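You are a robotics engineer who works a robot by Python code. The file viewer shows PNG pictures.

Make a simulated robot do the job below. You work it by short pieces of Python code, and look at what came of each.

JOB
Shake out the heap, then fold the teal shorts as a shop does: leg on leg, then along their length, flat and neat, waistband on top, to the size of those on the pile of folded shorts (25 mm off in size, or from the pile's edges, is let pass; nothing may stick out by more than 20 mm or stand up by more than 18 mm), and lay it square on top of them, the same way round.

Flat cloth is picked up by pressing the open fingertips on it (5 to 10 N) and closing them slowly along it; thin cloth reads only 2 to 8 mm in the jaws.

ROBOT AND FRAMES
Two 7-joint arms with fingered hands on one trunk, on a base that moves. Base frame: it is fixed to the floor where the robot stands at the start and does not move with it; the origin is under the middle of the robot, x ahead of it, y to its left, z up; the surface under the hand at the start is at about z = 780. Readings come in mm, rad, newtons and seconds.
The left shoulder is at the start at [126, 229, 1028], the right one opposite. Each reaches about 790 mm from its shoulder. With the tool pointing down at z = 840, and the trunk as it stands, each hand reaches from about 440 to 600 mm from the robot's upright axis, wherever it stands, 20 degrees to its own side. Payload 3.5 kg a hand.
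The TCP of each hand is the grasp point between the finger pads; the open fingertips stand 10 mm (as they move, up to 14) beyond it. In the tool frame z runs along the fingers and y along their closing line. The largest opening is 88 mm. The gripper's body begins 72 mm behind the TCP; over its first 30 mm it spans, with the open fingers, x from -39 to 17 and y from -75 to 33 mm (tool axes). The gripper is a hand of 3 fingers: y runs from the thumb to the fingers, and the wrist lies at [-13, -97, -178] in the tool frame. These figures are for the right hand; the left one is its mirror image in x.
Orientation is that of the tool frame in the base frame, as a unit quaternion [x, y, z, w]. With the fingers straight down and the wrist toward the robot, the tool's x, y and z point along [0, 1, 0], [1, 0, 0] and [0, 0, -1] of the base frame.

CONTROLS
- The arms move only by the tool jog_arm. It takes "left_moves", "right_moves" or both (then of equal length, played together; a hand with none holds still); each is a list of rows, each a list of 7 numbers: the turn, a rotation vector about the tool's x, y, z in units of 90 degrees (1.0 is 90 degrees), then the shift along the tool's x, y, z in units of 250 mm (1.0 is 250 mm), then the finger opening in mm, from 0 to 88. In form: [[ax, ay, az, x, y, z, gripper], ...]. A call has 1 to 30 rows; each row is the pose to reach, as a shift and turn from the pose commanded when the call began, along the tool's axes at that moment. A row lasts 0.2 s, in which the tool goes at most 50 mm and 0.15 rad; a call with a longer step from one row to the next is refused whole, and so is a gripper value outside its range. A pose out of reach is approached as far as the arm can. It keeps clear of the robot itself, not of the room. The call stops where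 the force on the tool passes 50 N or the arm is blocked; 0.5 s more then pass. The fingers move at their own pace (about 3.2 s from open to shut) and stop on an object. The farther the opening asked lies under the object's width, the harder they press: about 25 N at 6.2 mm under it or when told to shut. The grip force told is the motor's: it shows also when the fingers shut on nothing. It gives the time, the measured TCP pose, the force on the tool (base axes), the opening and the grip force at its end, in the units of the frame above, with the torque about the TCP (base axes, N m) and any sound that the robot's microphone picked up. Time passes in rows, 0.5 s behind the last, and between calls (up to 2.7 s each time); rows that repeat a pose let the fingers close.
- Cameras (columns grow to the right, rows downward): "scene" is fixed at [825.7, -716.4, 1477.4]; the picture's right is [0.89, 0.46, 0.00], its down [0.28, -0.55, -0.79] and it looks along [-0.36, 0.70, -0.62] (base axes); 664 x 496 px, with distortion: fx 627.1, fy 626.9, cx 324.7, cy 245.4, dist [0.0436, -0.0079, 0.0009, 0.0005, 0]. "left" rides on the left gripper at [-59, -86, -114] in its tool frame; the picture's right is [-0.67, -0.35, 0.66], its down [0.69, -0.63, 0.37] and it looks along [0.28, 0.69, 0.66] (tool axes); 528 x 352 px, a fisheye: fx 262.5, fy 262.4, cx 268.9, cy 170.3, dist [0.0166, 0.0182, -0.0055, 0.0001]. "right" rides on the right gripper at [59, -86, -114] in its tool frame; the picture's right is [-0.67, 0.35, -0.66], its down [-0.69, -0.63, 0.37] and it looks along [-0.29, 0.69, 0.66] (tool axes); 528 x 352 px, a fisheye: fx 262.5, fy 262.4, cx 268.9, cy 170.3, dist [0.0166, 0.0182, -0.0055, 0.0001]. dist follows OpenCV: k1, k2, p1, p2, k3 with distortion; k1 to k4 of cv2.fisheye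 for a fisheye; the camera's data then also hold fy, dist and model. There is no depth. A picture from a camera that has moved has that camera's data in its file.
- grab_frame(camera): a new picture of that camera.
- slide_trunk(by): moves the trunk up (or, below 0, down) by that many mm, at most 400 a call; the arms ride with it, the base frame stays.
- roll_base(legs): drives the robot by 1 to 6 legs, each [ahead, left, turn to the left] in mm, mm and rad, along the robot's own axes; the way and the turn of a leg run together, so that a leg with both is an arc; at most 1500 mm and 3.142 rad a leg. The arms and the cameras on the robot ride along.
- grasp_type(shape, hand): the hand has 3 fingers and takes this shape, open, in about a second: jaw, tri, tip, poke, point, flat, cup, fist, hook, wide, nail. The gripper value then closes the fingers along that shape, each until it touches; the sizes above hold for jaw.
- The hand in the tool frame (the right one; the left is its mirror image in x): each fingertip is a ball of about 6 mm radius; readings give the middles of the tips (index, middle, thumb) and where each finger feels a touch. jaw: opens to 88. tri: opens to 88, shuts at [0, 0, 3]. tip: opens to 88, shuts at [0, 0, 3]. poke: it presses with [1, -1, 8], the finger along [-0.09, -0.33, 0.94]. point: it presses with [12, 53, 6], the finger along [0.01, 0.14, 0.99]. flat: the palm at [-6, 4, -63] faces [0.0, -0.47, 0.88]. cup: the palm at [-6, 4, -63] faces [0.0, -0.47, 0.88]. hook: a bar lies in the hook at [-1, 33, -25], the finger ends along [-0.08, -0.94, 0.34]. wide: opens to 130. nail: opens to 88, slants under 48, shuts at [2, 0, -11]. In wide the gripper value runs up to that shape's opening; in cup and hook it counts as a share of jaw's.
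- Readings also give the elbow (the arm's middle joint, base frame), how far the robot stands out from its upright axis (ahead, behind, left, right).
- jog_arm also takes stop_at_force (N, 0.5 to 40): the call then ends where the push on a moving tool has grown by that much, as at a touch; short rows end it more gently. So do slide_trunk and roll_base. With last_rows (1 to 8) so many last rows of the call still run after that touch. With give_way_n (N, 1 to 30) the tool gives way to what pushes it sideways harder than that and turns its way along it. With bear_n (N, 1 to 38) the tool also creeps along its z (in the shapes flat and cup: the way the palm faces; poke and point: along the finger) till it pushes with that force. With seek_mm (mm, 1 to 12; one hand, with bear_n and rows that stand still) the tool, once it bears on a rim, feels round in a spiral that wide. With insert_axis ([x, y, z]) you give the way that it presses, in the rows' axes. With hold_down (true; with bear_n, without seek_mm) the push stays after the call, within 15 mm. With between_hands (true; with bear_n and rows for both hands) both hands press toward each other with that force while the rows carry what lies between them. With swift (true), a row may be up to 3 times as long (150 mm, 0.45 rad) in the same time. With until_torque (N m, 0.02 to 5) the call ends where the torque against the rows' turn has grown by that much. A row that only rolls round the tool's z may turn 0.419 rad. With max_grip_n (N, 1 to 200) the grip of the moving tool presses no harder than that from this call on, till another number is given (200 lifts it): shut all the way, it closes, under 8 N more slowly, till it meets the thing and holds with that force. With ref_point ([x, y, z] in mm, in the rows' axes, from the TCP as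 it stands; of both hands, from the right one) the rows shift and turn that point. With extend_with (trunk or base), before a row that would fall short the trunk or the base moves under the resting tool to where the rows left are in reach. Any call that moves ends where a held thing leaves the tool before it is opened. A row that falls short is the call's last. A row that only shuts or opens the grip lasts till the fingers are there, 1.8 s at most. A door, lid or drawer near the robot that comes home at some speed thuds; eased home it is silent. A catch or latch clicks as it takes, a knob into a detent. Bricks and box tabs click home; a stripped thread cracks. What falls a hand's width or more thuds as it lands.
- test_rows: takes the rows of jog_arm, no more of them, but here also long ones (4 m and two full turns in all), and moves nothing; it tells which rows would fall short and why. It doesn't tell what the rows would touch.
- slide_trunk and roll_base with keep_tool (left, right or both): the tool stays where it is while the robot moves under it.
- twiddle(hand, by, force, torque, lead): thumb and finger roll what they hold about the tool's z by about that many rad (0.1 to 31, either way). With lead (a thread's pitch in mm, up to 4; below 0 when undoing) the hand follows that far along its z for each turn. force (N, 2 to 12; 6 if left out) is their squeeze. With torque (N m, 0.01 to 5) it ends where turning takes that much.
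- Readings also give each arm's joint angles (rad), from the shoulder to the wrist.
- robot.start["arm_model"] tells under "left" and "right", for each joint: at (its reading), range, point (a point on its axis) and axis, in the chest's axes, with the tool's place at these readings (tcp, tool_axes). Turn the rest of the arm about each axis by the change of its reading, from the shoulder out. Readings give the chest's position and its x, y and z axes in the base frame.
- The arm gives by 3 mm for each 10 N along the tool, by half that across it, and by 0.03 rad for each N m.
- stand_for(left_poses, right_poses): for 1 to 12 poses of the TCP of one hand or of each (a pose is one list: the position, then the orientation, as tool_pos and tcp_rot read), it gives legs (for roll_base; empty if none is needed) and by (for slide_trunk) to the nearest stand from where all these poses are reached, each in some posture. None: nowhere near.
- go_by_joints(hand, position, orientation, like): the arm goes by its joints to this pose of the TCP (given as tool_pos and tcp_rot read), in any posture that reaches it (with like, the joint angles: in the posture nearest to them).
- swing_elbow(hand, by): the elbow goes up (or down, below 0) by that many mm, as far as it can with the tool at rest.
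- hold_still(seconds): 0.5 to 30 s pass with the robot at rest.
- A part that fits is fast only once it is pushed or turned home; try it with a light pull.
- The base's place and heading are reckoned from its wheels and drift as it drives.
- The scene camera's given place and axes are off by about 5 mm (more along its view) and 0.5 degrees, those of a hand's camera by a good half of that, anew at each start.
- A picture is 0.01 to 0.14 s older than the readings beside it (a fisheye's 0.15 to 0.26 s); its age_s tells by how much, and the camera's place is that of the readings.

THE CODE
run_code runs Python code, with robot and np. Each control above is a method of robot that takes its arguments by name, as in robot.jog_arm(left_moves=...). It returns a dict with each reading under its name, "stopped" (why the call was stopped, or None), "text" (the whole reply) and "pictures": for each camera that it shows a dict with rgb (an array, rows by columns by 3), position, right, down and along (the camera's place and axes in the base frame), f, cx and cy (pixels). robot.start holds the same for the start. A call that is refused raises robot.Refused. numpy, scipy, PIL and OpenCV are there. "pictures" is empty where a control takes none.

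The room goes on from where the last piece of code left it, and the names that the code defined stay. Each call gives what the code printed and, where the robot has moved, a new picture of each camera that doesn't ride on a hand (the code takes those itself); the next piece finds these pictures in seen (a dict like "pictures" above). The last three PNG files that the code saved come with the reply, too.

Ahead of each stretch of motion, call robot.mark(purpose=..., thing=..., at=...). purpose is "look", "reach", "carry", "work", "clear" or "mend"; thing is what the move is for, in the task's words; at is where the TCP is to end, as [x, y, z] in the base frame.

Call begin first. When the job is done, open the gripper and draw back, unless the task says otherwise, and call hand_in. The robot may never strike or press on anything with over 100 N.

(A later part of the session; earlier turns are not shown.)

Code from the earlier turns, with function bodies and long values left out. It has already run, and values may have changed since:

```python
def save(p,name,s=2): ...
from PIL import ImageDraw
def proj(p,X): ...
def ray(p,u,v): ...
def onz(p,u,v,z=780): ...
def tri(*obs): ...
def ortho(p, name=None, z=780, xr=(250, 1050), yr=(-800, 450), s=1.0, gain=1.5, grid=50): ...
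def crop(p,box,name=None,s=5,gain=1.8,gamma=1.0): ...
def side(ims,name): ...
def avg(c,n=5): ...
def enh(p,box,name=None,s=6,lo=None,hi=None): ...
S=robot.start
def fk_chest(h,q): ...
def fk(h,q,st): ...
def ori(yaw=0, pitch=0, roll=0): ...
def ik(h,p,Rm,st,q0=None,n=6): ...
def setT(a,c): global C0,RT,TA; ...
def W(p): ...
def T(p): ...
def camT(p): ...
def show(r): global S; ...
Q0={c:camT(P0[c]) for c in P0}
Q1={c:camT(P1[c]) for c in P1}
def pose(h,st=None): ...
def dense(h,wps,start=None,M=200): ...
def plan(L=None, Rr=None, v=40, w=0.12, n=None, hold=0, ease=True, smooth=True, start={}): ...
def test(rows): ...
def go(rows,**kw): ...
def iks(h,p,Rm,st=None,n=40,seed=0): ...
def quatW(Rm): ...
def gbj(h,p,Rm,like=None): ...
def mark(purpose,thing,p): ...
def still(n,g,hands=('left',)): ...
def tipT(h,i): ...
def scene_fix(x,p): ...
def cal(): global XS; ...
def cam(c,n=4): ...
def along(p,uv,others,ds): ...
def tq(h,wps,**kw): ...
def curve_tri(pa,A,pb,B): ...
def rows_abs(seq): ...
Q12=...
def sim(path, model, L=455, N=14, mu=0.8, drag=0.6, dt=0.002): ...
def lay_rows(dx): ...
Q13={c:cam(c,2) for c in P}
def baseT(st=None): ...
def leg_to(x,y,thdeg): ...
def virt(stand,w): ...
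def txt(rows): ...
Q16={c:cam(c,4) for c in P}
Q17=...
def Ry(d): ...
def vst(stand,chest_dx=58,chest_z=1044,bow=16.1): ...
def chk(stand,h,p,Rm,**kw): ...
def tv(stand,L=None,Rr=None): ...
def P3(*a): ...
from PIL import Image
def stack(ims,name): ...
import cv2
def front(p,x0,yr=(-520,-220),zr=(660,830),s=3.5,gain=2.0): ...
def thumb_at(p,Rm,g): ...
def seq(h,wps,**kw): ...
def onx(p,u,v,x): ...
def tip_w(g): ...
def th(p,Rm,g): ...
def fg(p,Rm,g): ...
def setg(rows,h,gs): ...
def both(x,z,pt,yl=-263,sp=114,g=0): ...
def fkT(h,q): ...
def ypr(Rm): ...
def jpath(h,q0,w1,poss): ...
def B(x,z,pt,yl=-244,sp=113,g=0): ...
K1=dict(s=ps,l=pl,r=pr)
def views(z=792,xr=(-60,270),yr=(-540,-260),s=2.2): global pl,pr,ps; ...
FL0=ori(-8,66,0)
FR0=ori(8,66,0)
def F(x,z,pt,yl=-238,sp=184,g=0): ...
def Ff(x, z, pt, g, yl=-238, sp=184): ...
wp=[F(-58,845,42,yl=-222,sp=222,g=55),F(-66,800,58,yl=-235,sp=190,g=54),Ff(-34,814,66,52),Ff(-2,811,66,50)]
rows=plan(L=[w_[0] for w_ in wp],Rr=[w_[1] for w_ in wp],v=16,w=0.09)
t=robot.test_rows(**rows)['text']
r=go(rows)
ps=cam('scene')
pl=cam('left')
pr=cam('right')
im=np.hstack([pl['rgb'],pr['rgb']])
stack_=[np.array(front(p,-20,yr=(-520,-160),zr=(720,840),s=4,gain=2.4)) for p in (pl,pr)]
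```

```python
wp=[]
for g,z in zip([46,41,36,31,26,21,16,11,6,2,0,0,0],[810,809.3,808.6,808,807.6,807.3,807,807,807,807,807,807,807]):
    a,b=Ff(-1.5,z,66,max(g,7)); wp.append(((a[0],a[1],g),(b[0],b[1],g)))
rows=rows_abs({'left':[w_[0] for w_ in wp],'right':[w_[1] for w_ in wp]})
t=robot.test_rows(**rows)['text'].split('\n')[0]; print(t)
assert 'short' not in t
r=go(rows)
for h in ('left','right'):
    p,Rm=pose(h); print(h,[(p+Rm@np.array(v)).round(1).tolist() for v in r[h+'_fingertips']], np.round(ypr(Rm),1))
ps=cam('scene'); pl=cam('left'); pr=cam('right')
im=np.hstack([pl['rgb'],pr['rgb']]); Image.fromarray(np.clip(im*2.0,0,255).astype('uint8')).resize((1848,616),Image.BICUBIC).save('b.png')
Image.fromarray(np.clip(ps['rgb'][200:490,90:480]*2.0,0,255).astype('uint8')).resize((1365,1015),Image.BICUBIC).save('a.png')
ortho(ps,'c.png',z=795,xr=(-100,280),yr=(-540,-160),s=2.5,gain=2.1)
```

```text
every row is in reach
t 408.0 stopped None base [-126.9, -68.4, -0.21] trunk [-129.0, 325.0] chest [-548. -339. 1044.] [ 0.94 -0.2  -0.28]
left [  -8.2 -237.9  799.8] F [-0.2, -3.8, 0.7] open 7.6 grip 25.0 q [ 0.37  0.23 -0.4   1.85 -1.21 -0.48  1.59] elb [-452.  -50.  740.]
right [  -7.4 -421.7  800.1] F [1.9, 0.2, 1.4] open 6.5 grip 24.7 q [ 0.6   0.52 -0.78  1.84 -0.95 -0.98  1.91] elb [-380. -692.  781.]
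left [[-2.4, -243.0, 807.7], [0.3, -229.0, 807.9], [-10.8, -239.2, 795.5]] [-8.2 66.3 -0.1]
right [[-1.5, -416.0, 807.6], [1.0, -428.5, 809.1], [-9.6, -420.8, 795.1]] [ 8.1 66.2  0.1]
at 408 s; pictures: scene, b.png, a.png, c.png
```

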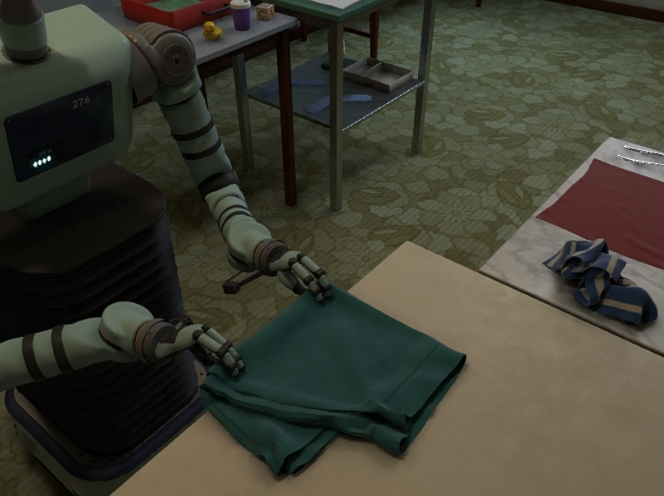

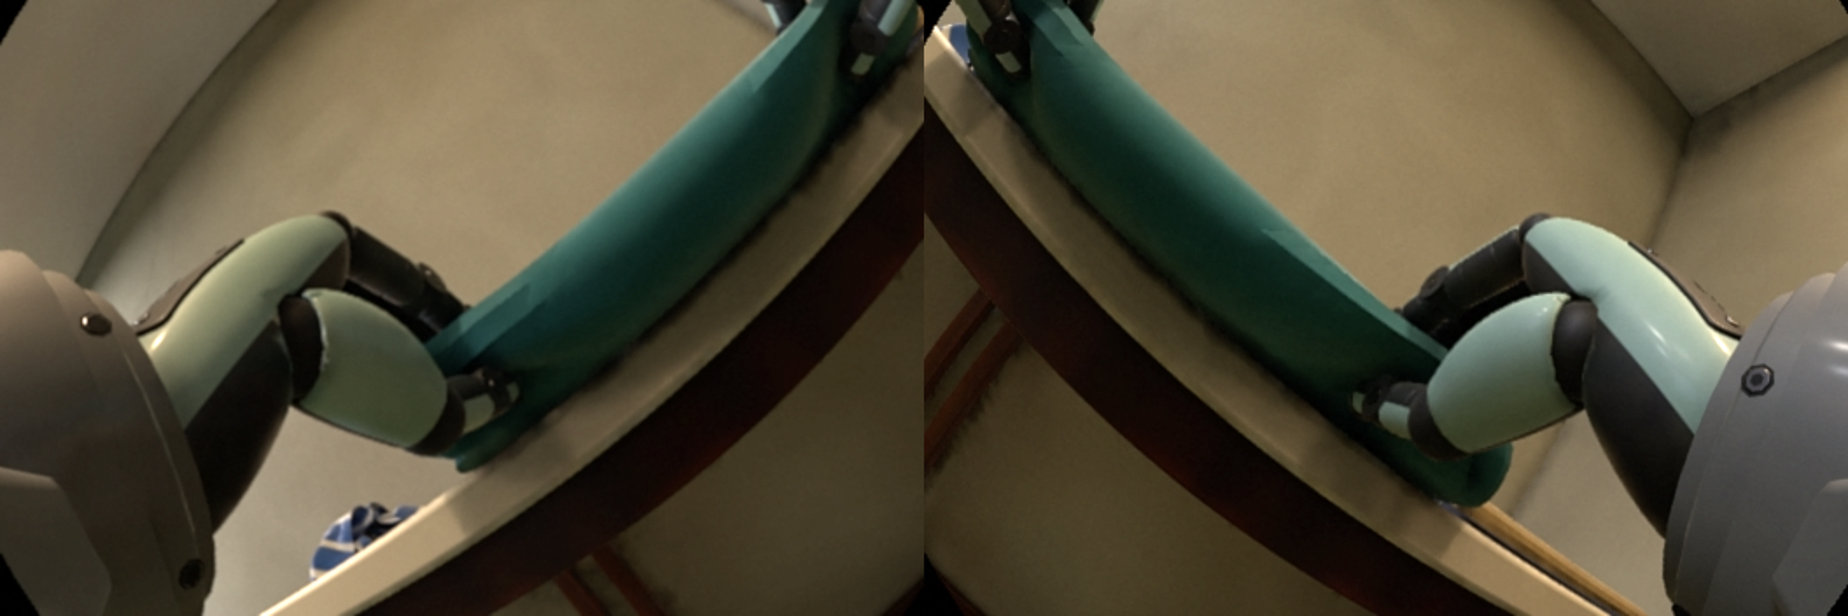

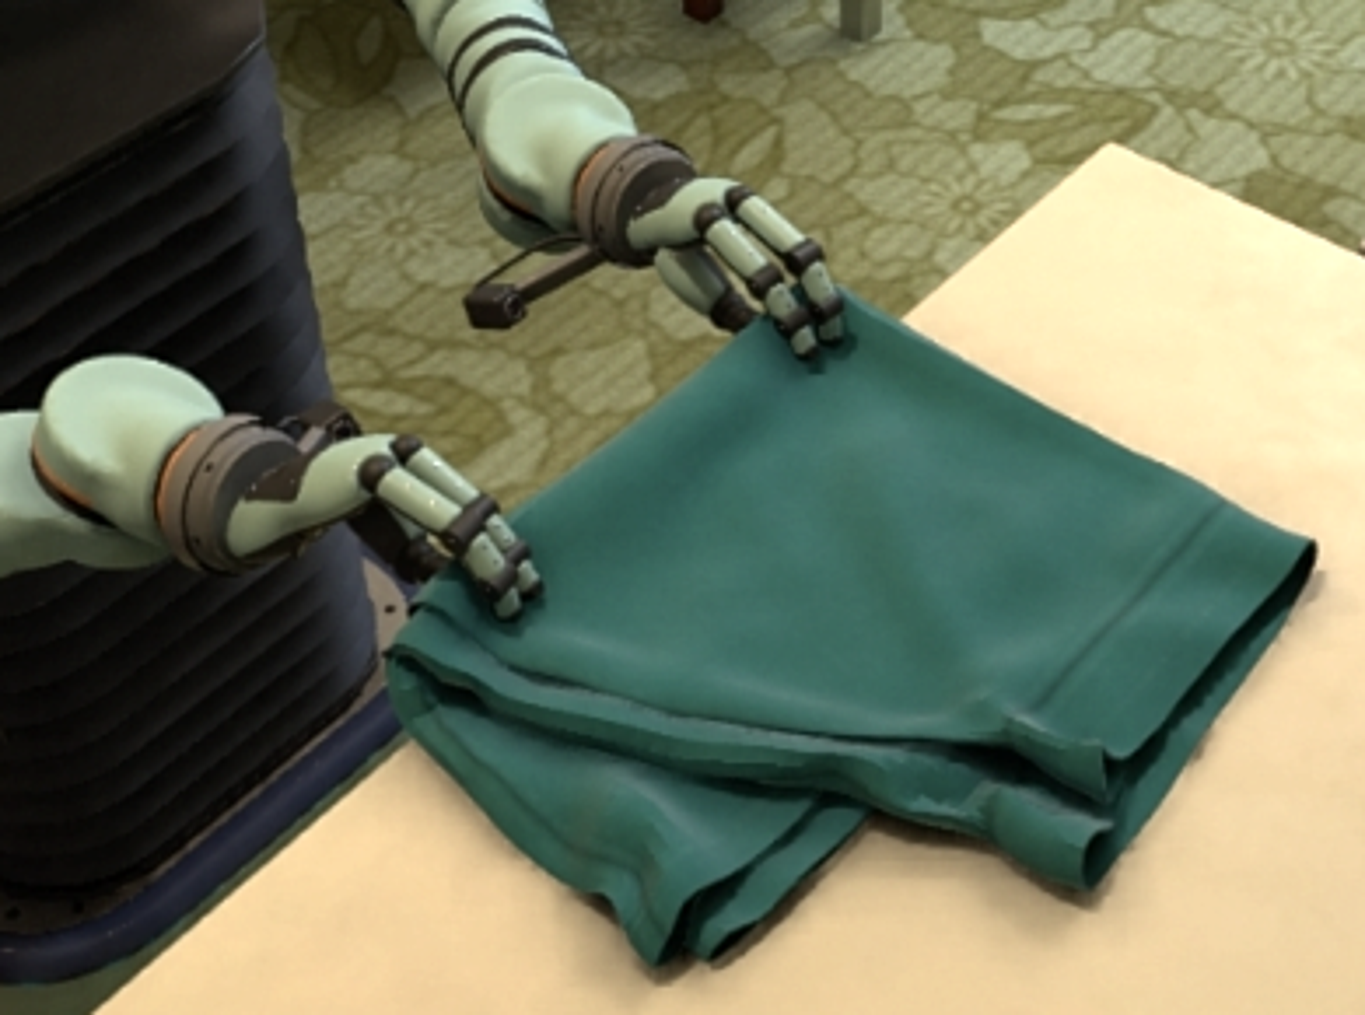

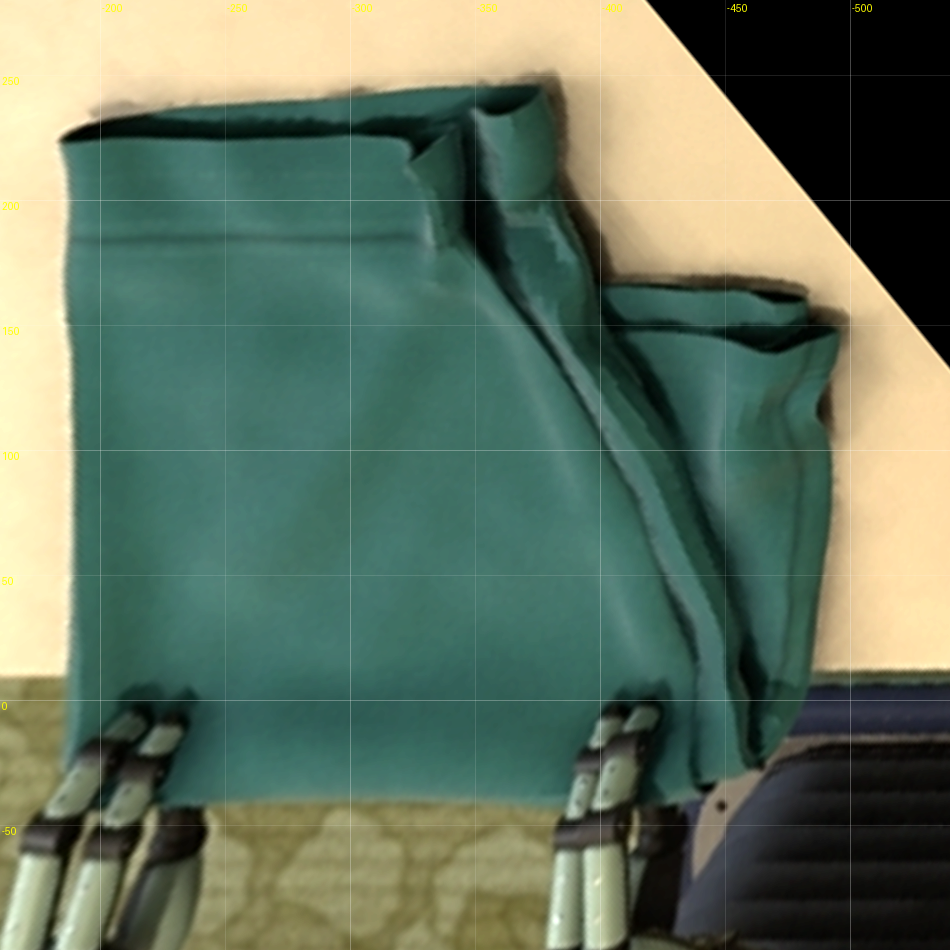

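```python
wp=[F(2,850,60),F(42,930,53),F(98,1010,48),F(132,1078,45)]
rows=plan(L=[w_[0] for w_ in wp],Rr=[w_[1] for w_ in wp],v=20,w=0.09)
t=robot.test_rows(**rows)['text'].split('\n')[0]; print(len(rows['left_moves']),t)
assert 'short' not in t
mark('carry','teal shorts: folded packet, to the pile',P3(162,-600,817))
r=go(rows)
ps=cam('scene'); pl=cam('left'); pr=cam('right')
K2=dict(s=ps,l=pl,r=pr)
im=np.hstack([pl['rgb'],pr['rgb']]); Image.fromarray(np.clip(im*2.0,0,255).astype('uint8')).resize((1848,616),Image.BICUBIC).save('b.png')
Image.fromarray(np.clip(ps['rgb'][60:480,130:520]*2.2,0,255).astype('uint8')).resize((1170,1260),Image.BICUBIC).save('a.png')
front(ps,160,yr=(-540,-140),zr=(780,1130),s=2.6,gain=2.6).save('c.png')
```

```text
18 every row is in reach
t 413.0 stopped None base [-126.9, -68.4, -0.21] trunk [-129.0, 325.0] chest [-546. -339. 1043.] [ 0.94 -0.2  -0.28]
left [ 134.4 -237.6 1076.9] F [0.5, -3.1, 0.3] open 5.8 grip 25.3 q [ 1.34  0.41 -0.2   1.61  0.5  -1.39  0.91] elb [-212.  -65.  930.]
right [ 131.2 -421.4 1077.8] F [2.2, 0.7, -0.4] open 5.8 grip 25.0 q [ 1.42  0.57 -0.44  1.61  0.57 -1.36  1.15] elb [-206. -645.  966.]
at 415 s; pictures: scene, b.png, a.png, c.png
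```

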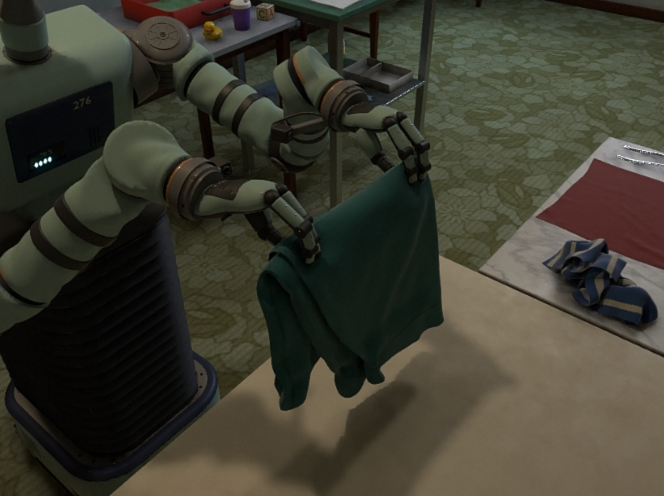

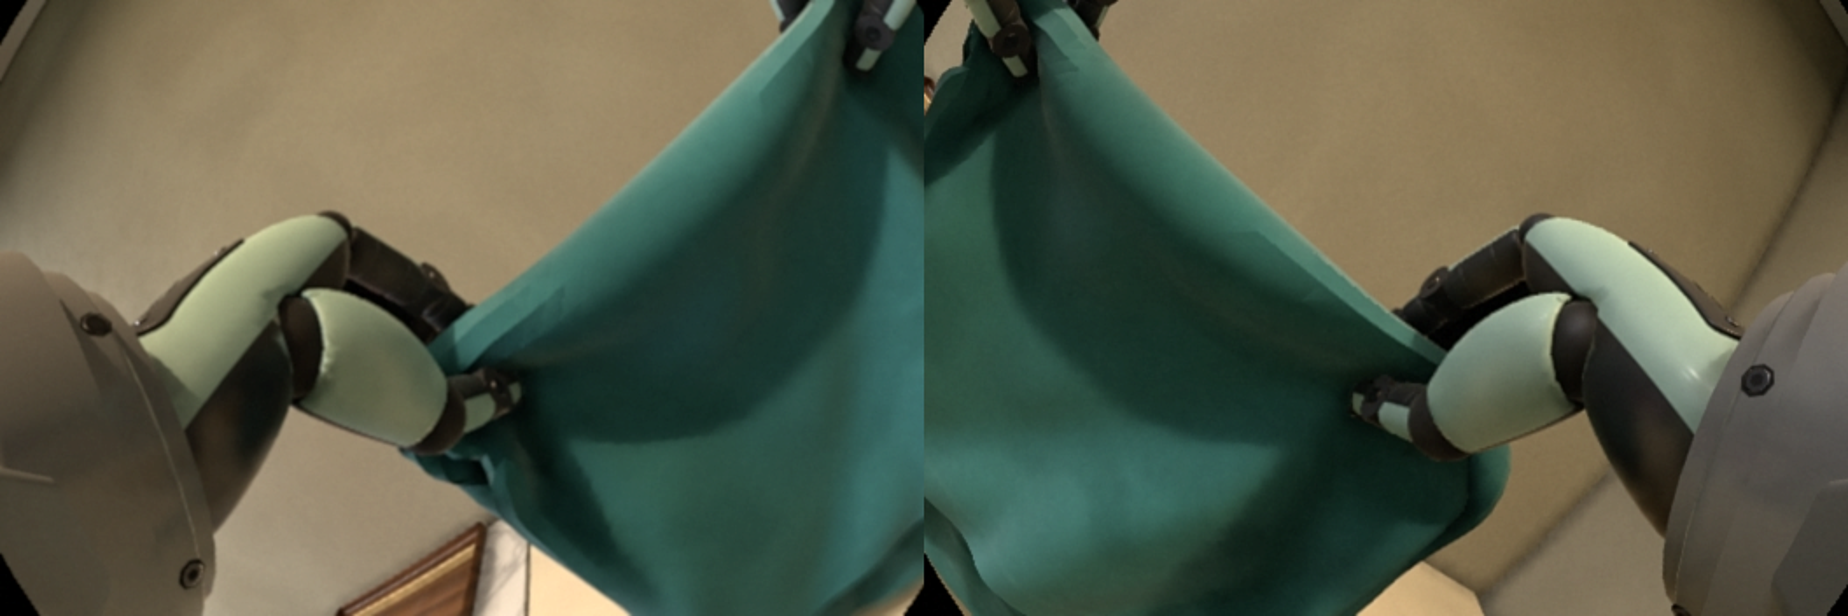

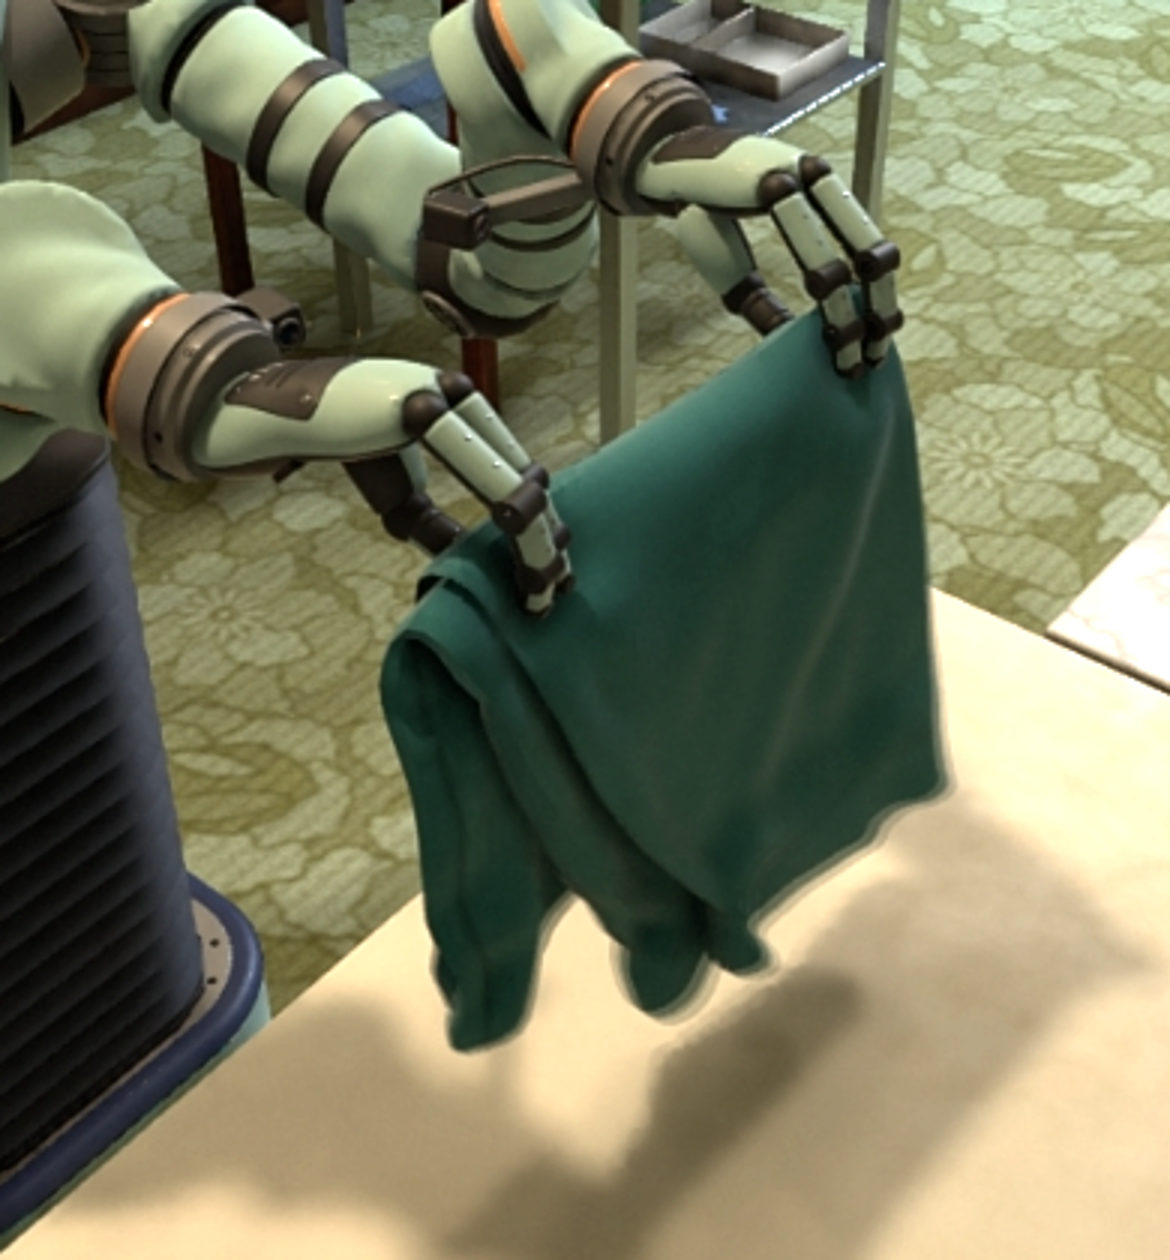

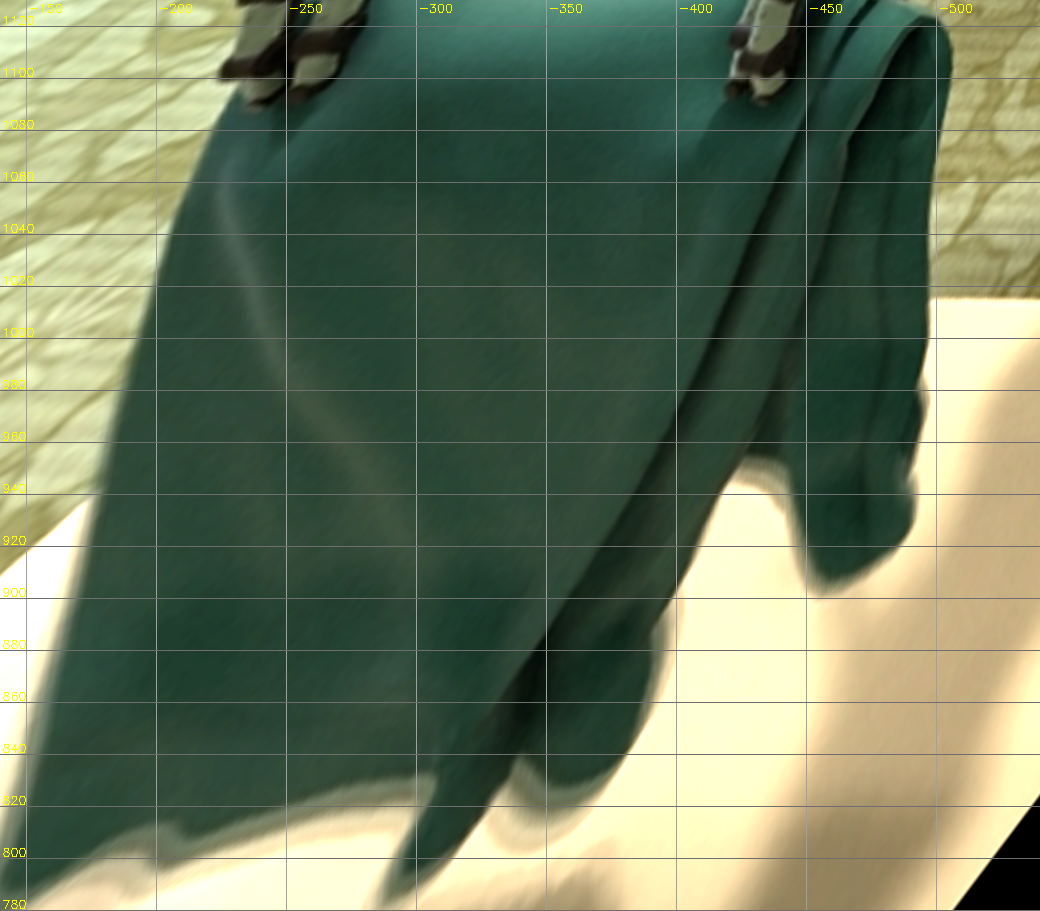

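```python
ps=cam('scene',6); pl=cam('left'); pr=cam('right')
K2=dict(s=ps,l=pl,r=pr)
Image.fromarray(np.clip(ps['rgb'][60:480,130:520]*2.2,0,255).astype('uint8')).resize((1170,1260),Image.BICUBIC).save('a.png')
# room corner from right camera
for uv in [((1660-924)/3.5*2,300/3.5*2),((1780-924)/3.5*2,165/3.5*2)]:
    uv=(uv[0]/2*2/2*2/2*1,uv[1]/2)
def rc(u,v): 
    d=ray(pr,u,v); return np.round(d,3), np.round(np.degrees(np.arctan2(d[1],d[0])),1)
print(pr['position'],rc((1660-924)/1.75,300/1.75),rc((1780-924)/1.75,165/1.75))
def markpt(p,pts,box,sc=8,gain=2.5):
    x0,y0,x1,y1=box
    I=Image.fromarray(np.clip(p['rgb'][y0:y1,x0:x1]*gain,0,255).astype('uint8')).resize(((x1-x0)*sc,(y1-y0)*sc),Image.BICUBIC); D=ImageDraw.Draw(I)
    for q in pts:
        u,v=np.asarray(proj(p,np.array(q,float))).ravel(); u=(u-x0+.5)*sc; v=(v-y0+.5)*sc
        D.line([(u-12,v),(u-3,v)],fill=(255,0,0)); D.line([(u+3,v),(u+12,v)],fill=(255,0,0)); D.line([(u,v-12),(u,v-3)],fill=(255,0,0)); D.line([(u,v+3),(u,v+12)],fill=(255,0,0))
    return I
tips=[pose(h)[0]+pose(h)[1]@np.array(v) for h in ('left','right') for v in S[h+'_fingertips'][:2]]
markpt(ps,[pl['position'],pr['position']]+tips,(200,100,440,280),sc=6).save('b.png')
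print(pl['position'],pr['position'])
Image.fromarray(np.clip(np.hstack([K1['l']['rgb'],pr['rgb']])*2.2,0,255).astype('uint8')).resize((1848,616),Image.BICUBIC).save('c.png')
```

```text
[ -16.30116048 -383.84481521 1100.2       ] (array([ 0.762, -0.525,  0.379]), np.float64(-34.6)) (array([ 0.571, -0.454,  0.684]), np.float64(-38.5))
[ -13.44742256 -276.46089566 1098.9       ] [ -16.30116048 -383.84481521 1100.2       ]
at 415 s; pictures: a.png, b.png, c.png
```

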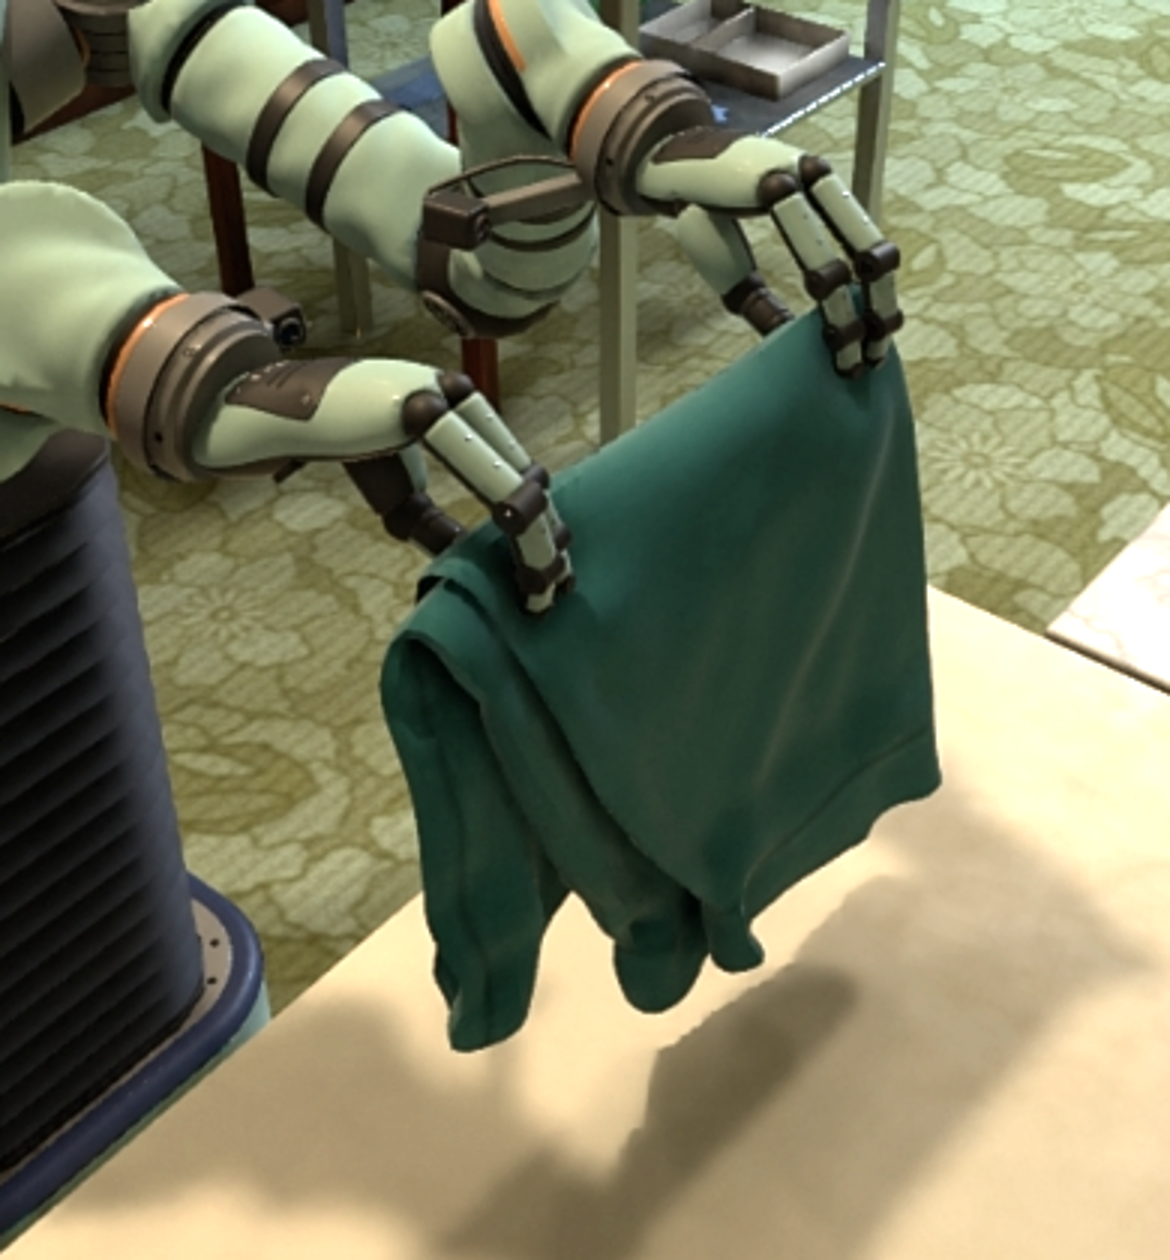

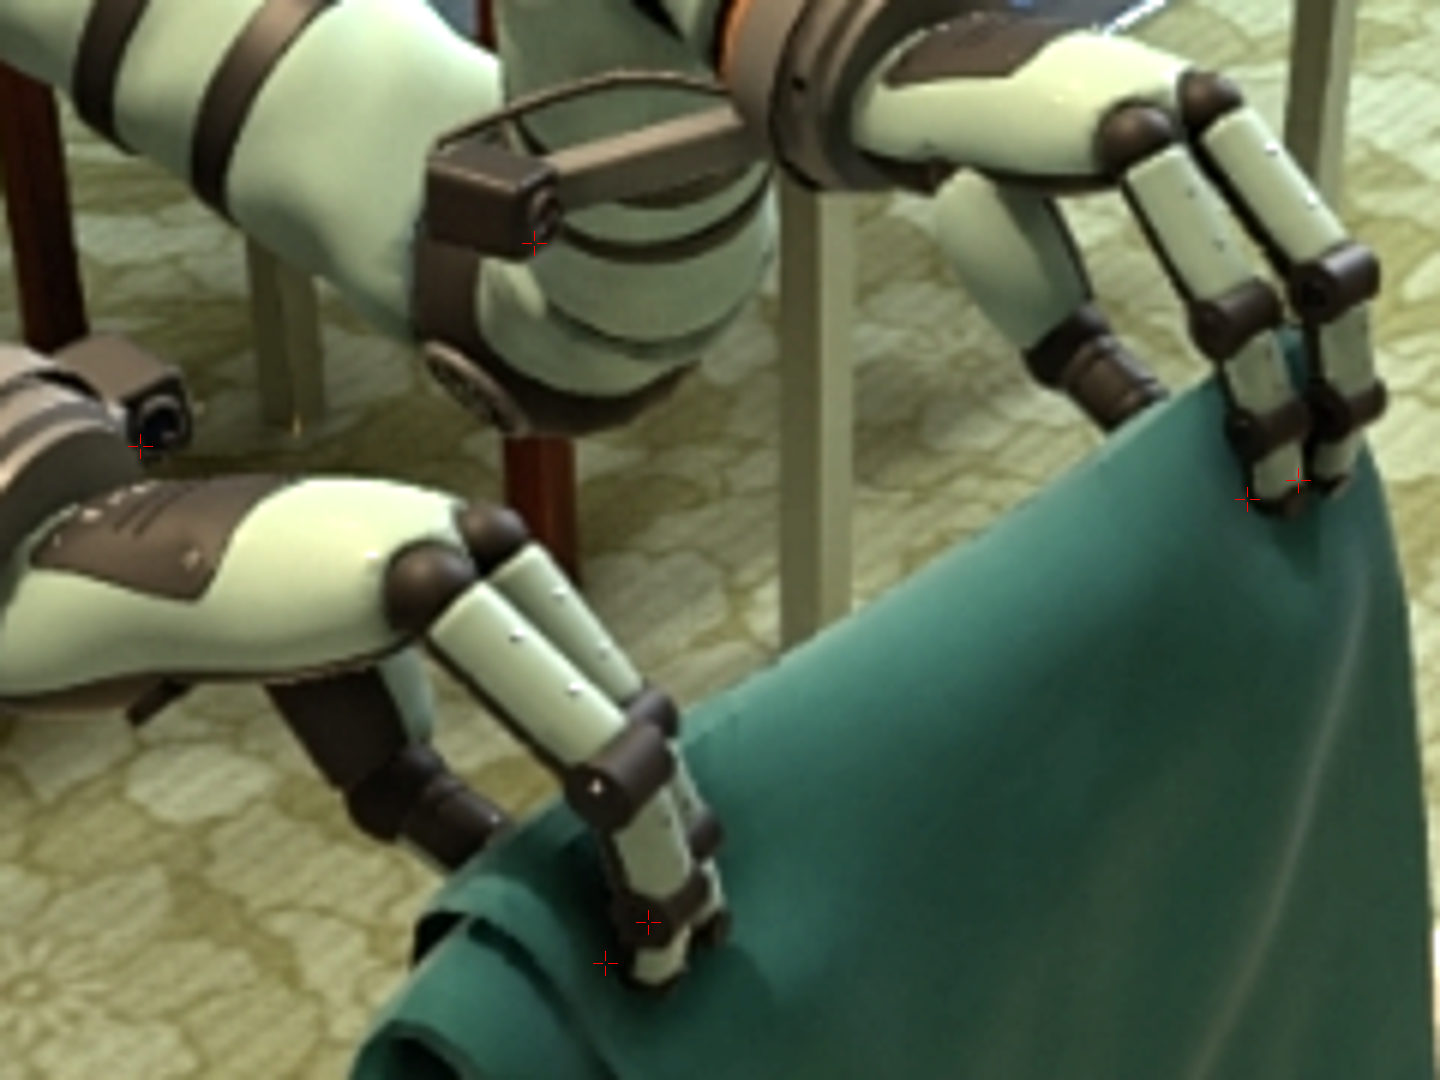

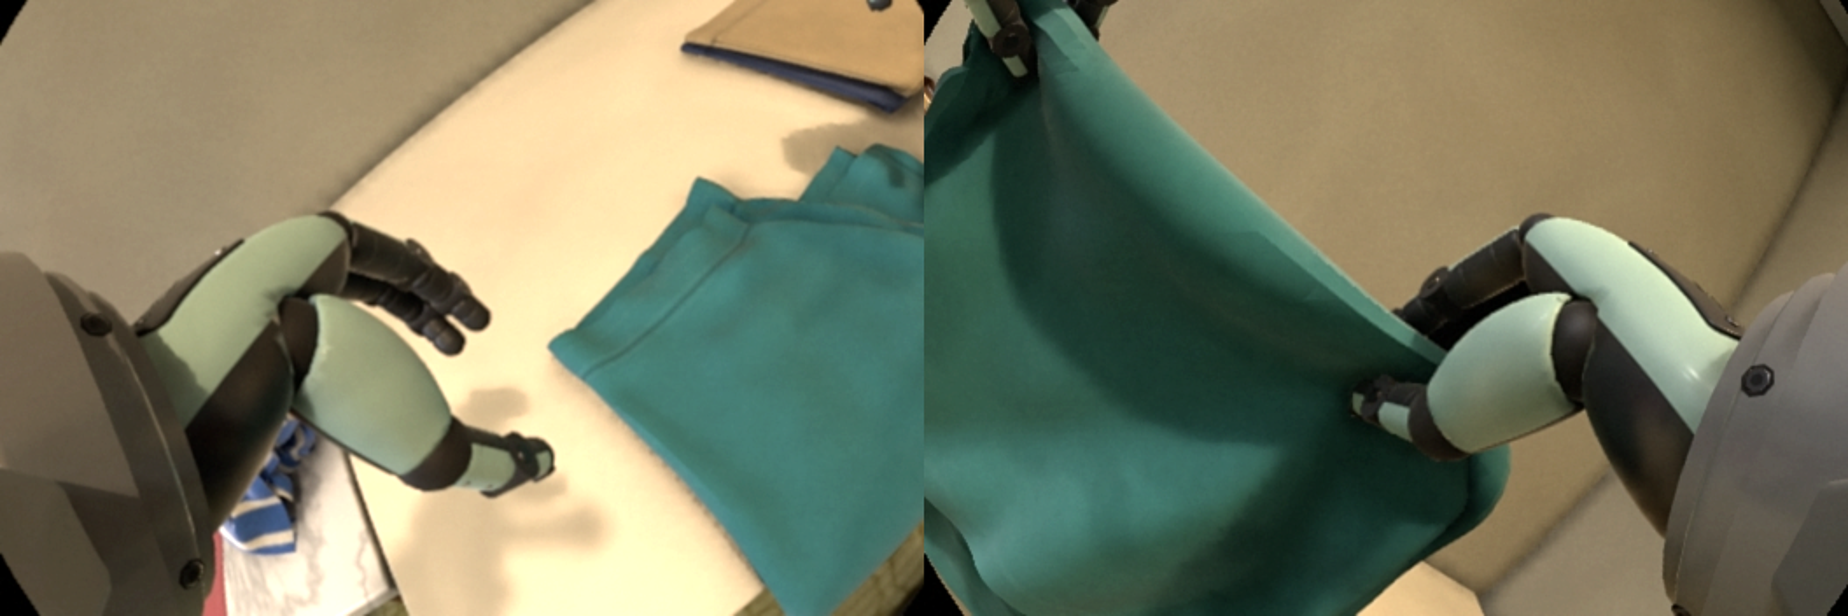

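```python
for uv in [(1800,190),(1745,290),(1600,480),(1500,585),(1848,75)]:
    print(uv,rc((uv[0]-924)/1.75,uv[1]/1.75))
print('table far right corner',np.round(onz(pr,(1478-924)/1.75,594/1.75,780)))
def pano(p,az=(-100,60),el=(-85,60),s=6,gain=2.2):
    A,E=np.meshgrid(np.radians(np.arange(az[1],az[0],-1/s)),np.radians(np.arange(el[1],el[0],-1/s)))
    d=np.stack([np.cos(E)*np.cos(A),np.cos(E)*np.sin(A),np.sin(E)],-1)
    uv=np.asarray(proj(p,np.array(p['position'])+1000*d)).astype('float32')
    im=cv2.remap(p['rgb'].astype('float32'),uv[...,0],uv[...,1],cv2.INTER_CUBIC)
    I=Image.fromarray(np.clip(im*gain,0,255).astype('uint8')); D=ImageDraw.Draw(I,'RGBA')
    for a in range(az[0],az[1],10): D.line([((az[1]-a)*s,0),((az[1]-a)*s,I.height)],fill=(255,255,255,50)); D.text(((az[1]-a)*s+2,2),str(a),fill=(255,255,0,255))
    for e in range(el[0]+5,el[1],10): D.line([(0,(el[1]-e)*s),(I.width,(el[1]-e)*s)],fill=(255,255,255,50)); D.text((2,(el[1]-e)*s),str(e),fill=(255,255,0,255))
    return I
pano(pr).save('a.png')
def walk(o,path,depth=0):
    if isinstance(o,dict):
        if 'rgb' in o and 'position' in o: print(path,np.round(o['position']),np.round(o['along'],2)); return
        if depth<2:
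            for k,v in o.items(): walk(v,path+'.'+str(k),depth+1)
    elif isinstance(o,(list,tuple)) and depth<2 and len(o)<10:
        for k,v in enumerate(o): walk(v,path+'[%d]'%k,depth+1)
for k,v in list(globals().items()):
    if not k.startswith('_'): walk(v,k)
walk(robot.start,'start')
```

```text
(1800, 190) (array([ 0.544, -0.507,  0.669]), np.float64(-42.9))
(1745, 290) (array([ 0.638, -0.597,  0.487]), np.float64(-43.1))
(1600, 480) (array([ 0.732, -0.68 ,  0.025]), np.float64(-42.9))
(1500, 585) (array([ 0.701, -0.662, -0.266]), np.float64(-43.4))
(1848, 75) (array([ 0.419, -0.383,  0.823]), np.float64(-42.4))
table far right corner [  711. -1049.   780.]
seen.scene [ 826. -716. 1477.] [-0.36  0.7  -0.62]
P.scene [ 826. -716. 1477.] [-0.36  0.7  -0.62]
P.left [ 375.    9. 1246.] [ 0.69  0.29 -0.66]
P.right [ 341. -291. 1165.] [ 0.69 -0.28 -0.66]
P0.scene [ 826. -716. 1477.] [-0.36  0.7  -0.62]
P0.left [ 375.    9. 1246.] [ 0.69  0.29 -0.66]
P0.right [ 341. -291. 1165.] [ 0.69 -0.28 -0.66]
P1.scene [ 826. -716. 1477.] [-0.36  0.7  -0.62]
P1.left [ 519. -155. 1247.] [ 0.74  0.13 -0.66]
P1.right [ 422. -441. 1166.] [ 0.62 -0.42 -0.66]
Q0.scene [ 464. -777. 1477.] [-0.5   0.61 -0.62]
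Q0.left [-128. -163. 1246.] [ 0.62  0.42 -0.66]
Q0.right [ -99. -463. 1165.] [ 0.74 -0.13 -0.66]
Q1.scene [ 464. -777. 1477.] [-0.5   0.61 -0.62]
Q1.left [  46. -293. 1247.] [ 0.69  0.28 -0.66]
Q1.right [  12. -593. 1166.] [ 0.69 -0.29 -0.66]
Q2.scene [ 464. -777. 1477.] [-0.5   0.61 -0.62]
Q2.left [ 152. -105. 1005.] [ 0.4  -0.63 -0.66]
Q2.right [  28. -319. 1015.] [ 0.75  0.03 -0.66]
Q3.left [ 141. -143.  890.] [ 0.54 -0.66 -0.53]
Q3.right [  28. -319. 1015.] [ 0.75  0.03 -0.66]
Q4.scene [ 472. -776. 1477.] [-0.51  0.6  -0.62]
Q4.left [  72. -119. 1218.] [ 0.78 -0.62  0.02]
Q4.right [ -16. -546. 1027.] [ 0.74  0.56 -0.38]
SC0 [ 826. -716. 1477.] [-0.36  0.7  -0.62]
Q5.scene [ 472. -776. 1477.] [-0.51  0.6  -0.62]
Q5.left [  58. -249. 1477.] [ 0.93  0.29 -0.23]
Q5.right [ -15. -548. 1248.] [ 0.73  0.56 -0.38]
Q6.scene [ 472. -776. 1477.] [-0.51  0.6  -0.62]
Q6.left [ 191. -282. 1493.] [ 0.7   0.43 -0.58]
Q6.right [  46. -499. 1171.] [ 0.87  0.21 -0.44]
Q7.scene [ 472. -776. 1477.] [-0.51  0.6  -0.62]
Q7.left [ 242. -351. 1454.] [ 0.23  0.88 -0.43]
Q7.right [ -42. -381. 1178.] [ 0.91 -0.11 -0.4 ]
Q8.right [ 118. -227. 1187.] [ 0.74 -0.49 -0.45]
Q8.scene [ 472. -776. 1477.] [-0.51  0.6  -0.62]
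ims[0] [ 199. -160. 1188.] [ 0.35 -0.63 -0.69]
ims[1] [ 199. -160. 1188.] [ 0.35 -0.63 -0.69]
ims[2] [ 199. -160. 1188.] [ 0.35 -0.63 -0.69]
Q9.scene [ 472. -776. 1477.] [-0.51  0.6  -0.62]
Q9.left [  -1. -167. 1230.] [ 0.84  0.01 -0.54]
Q9.right [ 216. -284. 1481.] [ 0.52 -0.68 -0.52]
Q10.scene [ 472. -776. 1477.] [-0.51  0.6  -0.62]
Q10.left [ 117. -121. 1180.] [ 0.77 -0.3  -0.56]
Q10.right [ 216. -284. 1481.] [ 0.52 -0.68 -0.52]
Q11.left [ 166. -208. 1172.] [ 0.57 -0.49 -0.66]
imsA[0] [ 157.  -96. 1159.] [ 0.56 -0.5  -0.66]
imsA[1] [ 157.  -96. 1159.] [ 0.56 -0.5  -0.66]
imsA[2] [ 157.  -96. 1159.] [ 0.56 -0.5  -0.66]
imsA[3] [ 157.  -96. 1159.] [ 0.56 -0.5  -0.66]
Q12.scene [ 472. -776. 1477.] [-0.51  0.6  -0.62]
Q12.left [ 138. -115. 1452.] [ 0.89 -0.01 -0.45]
Q12.right [ 163. -365. 1449.] [ 0.75 -0.51 -0.43]
pl [ -13. -276. 1099.] [0.99 0.16 0.01]
pr [ -16. -384. 1100.] [ 0.99 -0.15  0.02]
Q13.scene [ 472. -776. 1477.] [-0.51  0.6  -0.62]
Q13.left [-167. -112.  846.] [ 0.98  0.17 -0.12]
Q13.right [-154. -395.  850.] [ 0.96 -0.26 -0.13]
Q14.scene [ 472. -776. 1477.] [-0.51  0.6  -0.62]
Q14.left [-167. -111.  847.] [ 0.98  0.17 -0.11]
Q14.right [ -26. -492. 1092.] [ 0.8   0.22 -0.56]
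Q15.scene [ 472. -776. 1477.] [-0.51  0.6  -0.62]
Q15.left [-107.   -5.  918.] [ 0.53 -0.69 -0.5 ]
Q15.right [ 242.  -23. 1000.] [ 0.75  0.08 -0.66]
Q16.scene [ 472. -776. 1477.] [-0.51  0.6  -0.62]
Q16.left [ -32. -249. 1016.] [-0.04 -0.75 -0.66]
Q16.right [ 276. -418. 1090.] [ 0.6   0.69 -0.41]
Q17.scene [ 472. -776. 1477.] [-0.51  0.6  -0.62]
Q17.left [  23. -320.  926.] [-0.45 -0.53 -0.72]
Q17.right [ 336. -606.  892.] [ 0.12  0.87 -0.48]
Q18.scene [ 472. -776. 1477.] [-0.51  0.6  -0.62]
Q18.left [  39. -317.  932.] [-0.45 -0.53 -0.72]
Q18.right [ 214. -551. 1032.] [ 0.45  0.66 -0.6 ]
Q19.scene [ 472. -776. 1477.] [-0.51  0.6  -0.62]
Q19.left [  40. -317.  932.] [-0.45 -0.53 -0.72]
Q19.right [ 191. -642.  874.] [ 0.35  0.91 -0.22]
ps [ 472. -776. 1477.] [-0.51  0.6  -0.62]
K1.s [ 472. -776. 1477.] [-0.51  0.6  -0.62]
K1.l [  14. -183. 1057.] [ 0.74  0.03 -0.67]
K1.r [ -10. -454. 1060.] [ 0.74  0.07 -0.67]
K2.s [ 472. -776. 1477.] [-0.51  0.6  -0.62]
K2.l [ -13. -276. 1099.] [0.99 0.16 0.01]
K2.r [ -16. -384. 1100.] [ 0.99 -0.15  0.02]
start.pictures.scene [ 826. -716. 1477.] [-0.36  0.7  -0.62]
start.pictures.right [ 341. -291. 1165.] [ 0.69 -0.28 -0.66]
start.pictures.left [ 375.    9. 1246.] [ 0.69  0.29 -0.66]
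at 415 s; pictures: a.png
```

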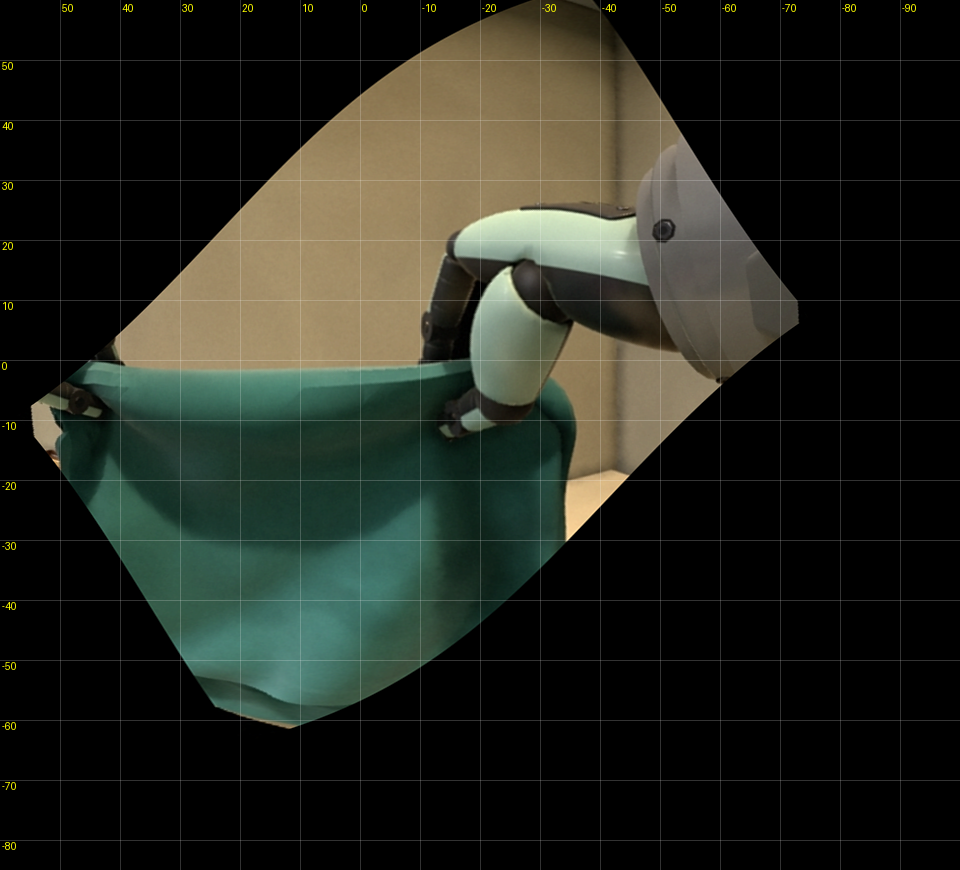

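```python
Image.fromarray(np.vstack([np.hstack([np.array(pano(p,az=(-120,10),el=(-75,30),s=6,gain=2.2)) for p in row]) for row in ((Q1['right'],Q0['right']),(Q12['right'],Q13['right']))])).save('a.png')
Image.fromarray(np.hstack([np.array(pano(p,az=(-180,-20),el=(-85,20),s=5.5,gain=2.2)) for p in (Q16['left'],Q17['left'])])).save('b.png')
```

```text
at 415 s; pictures: a.png, b.png
```

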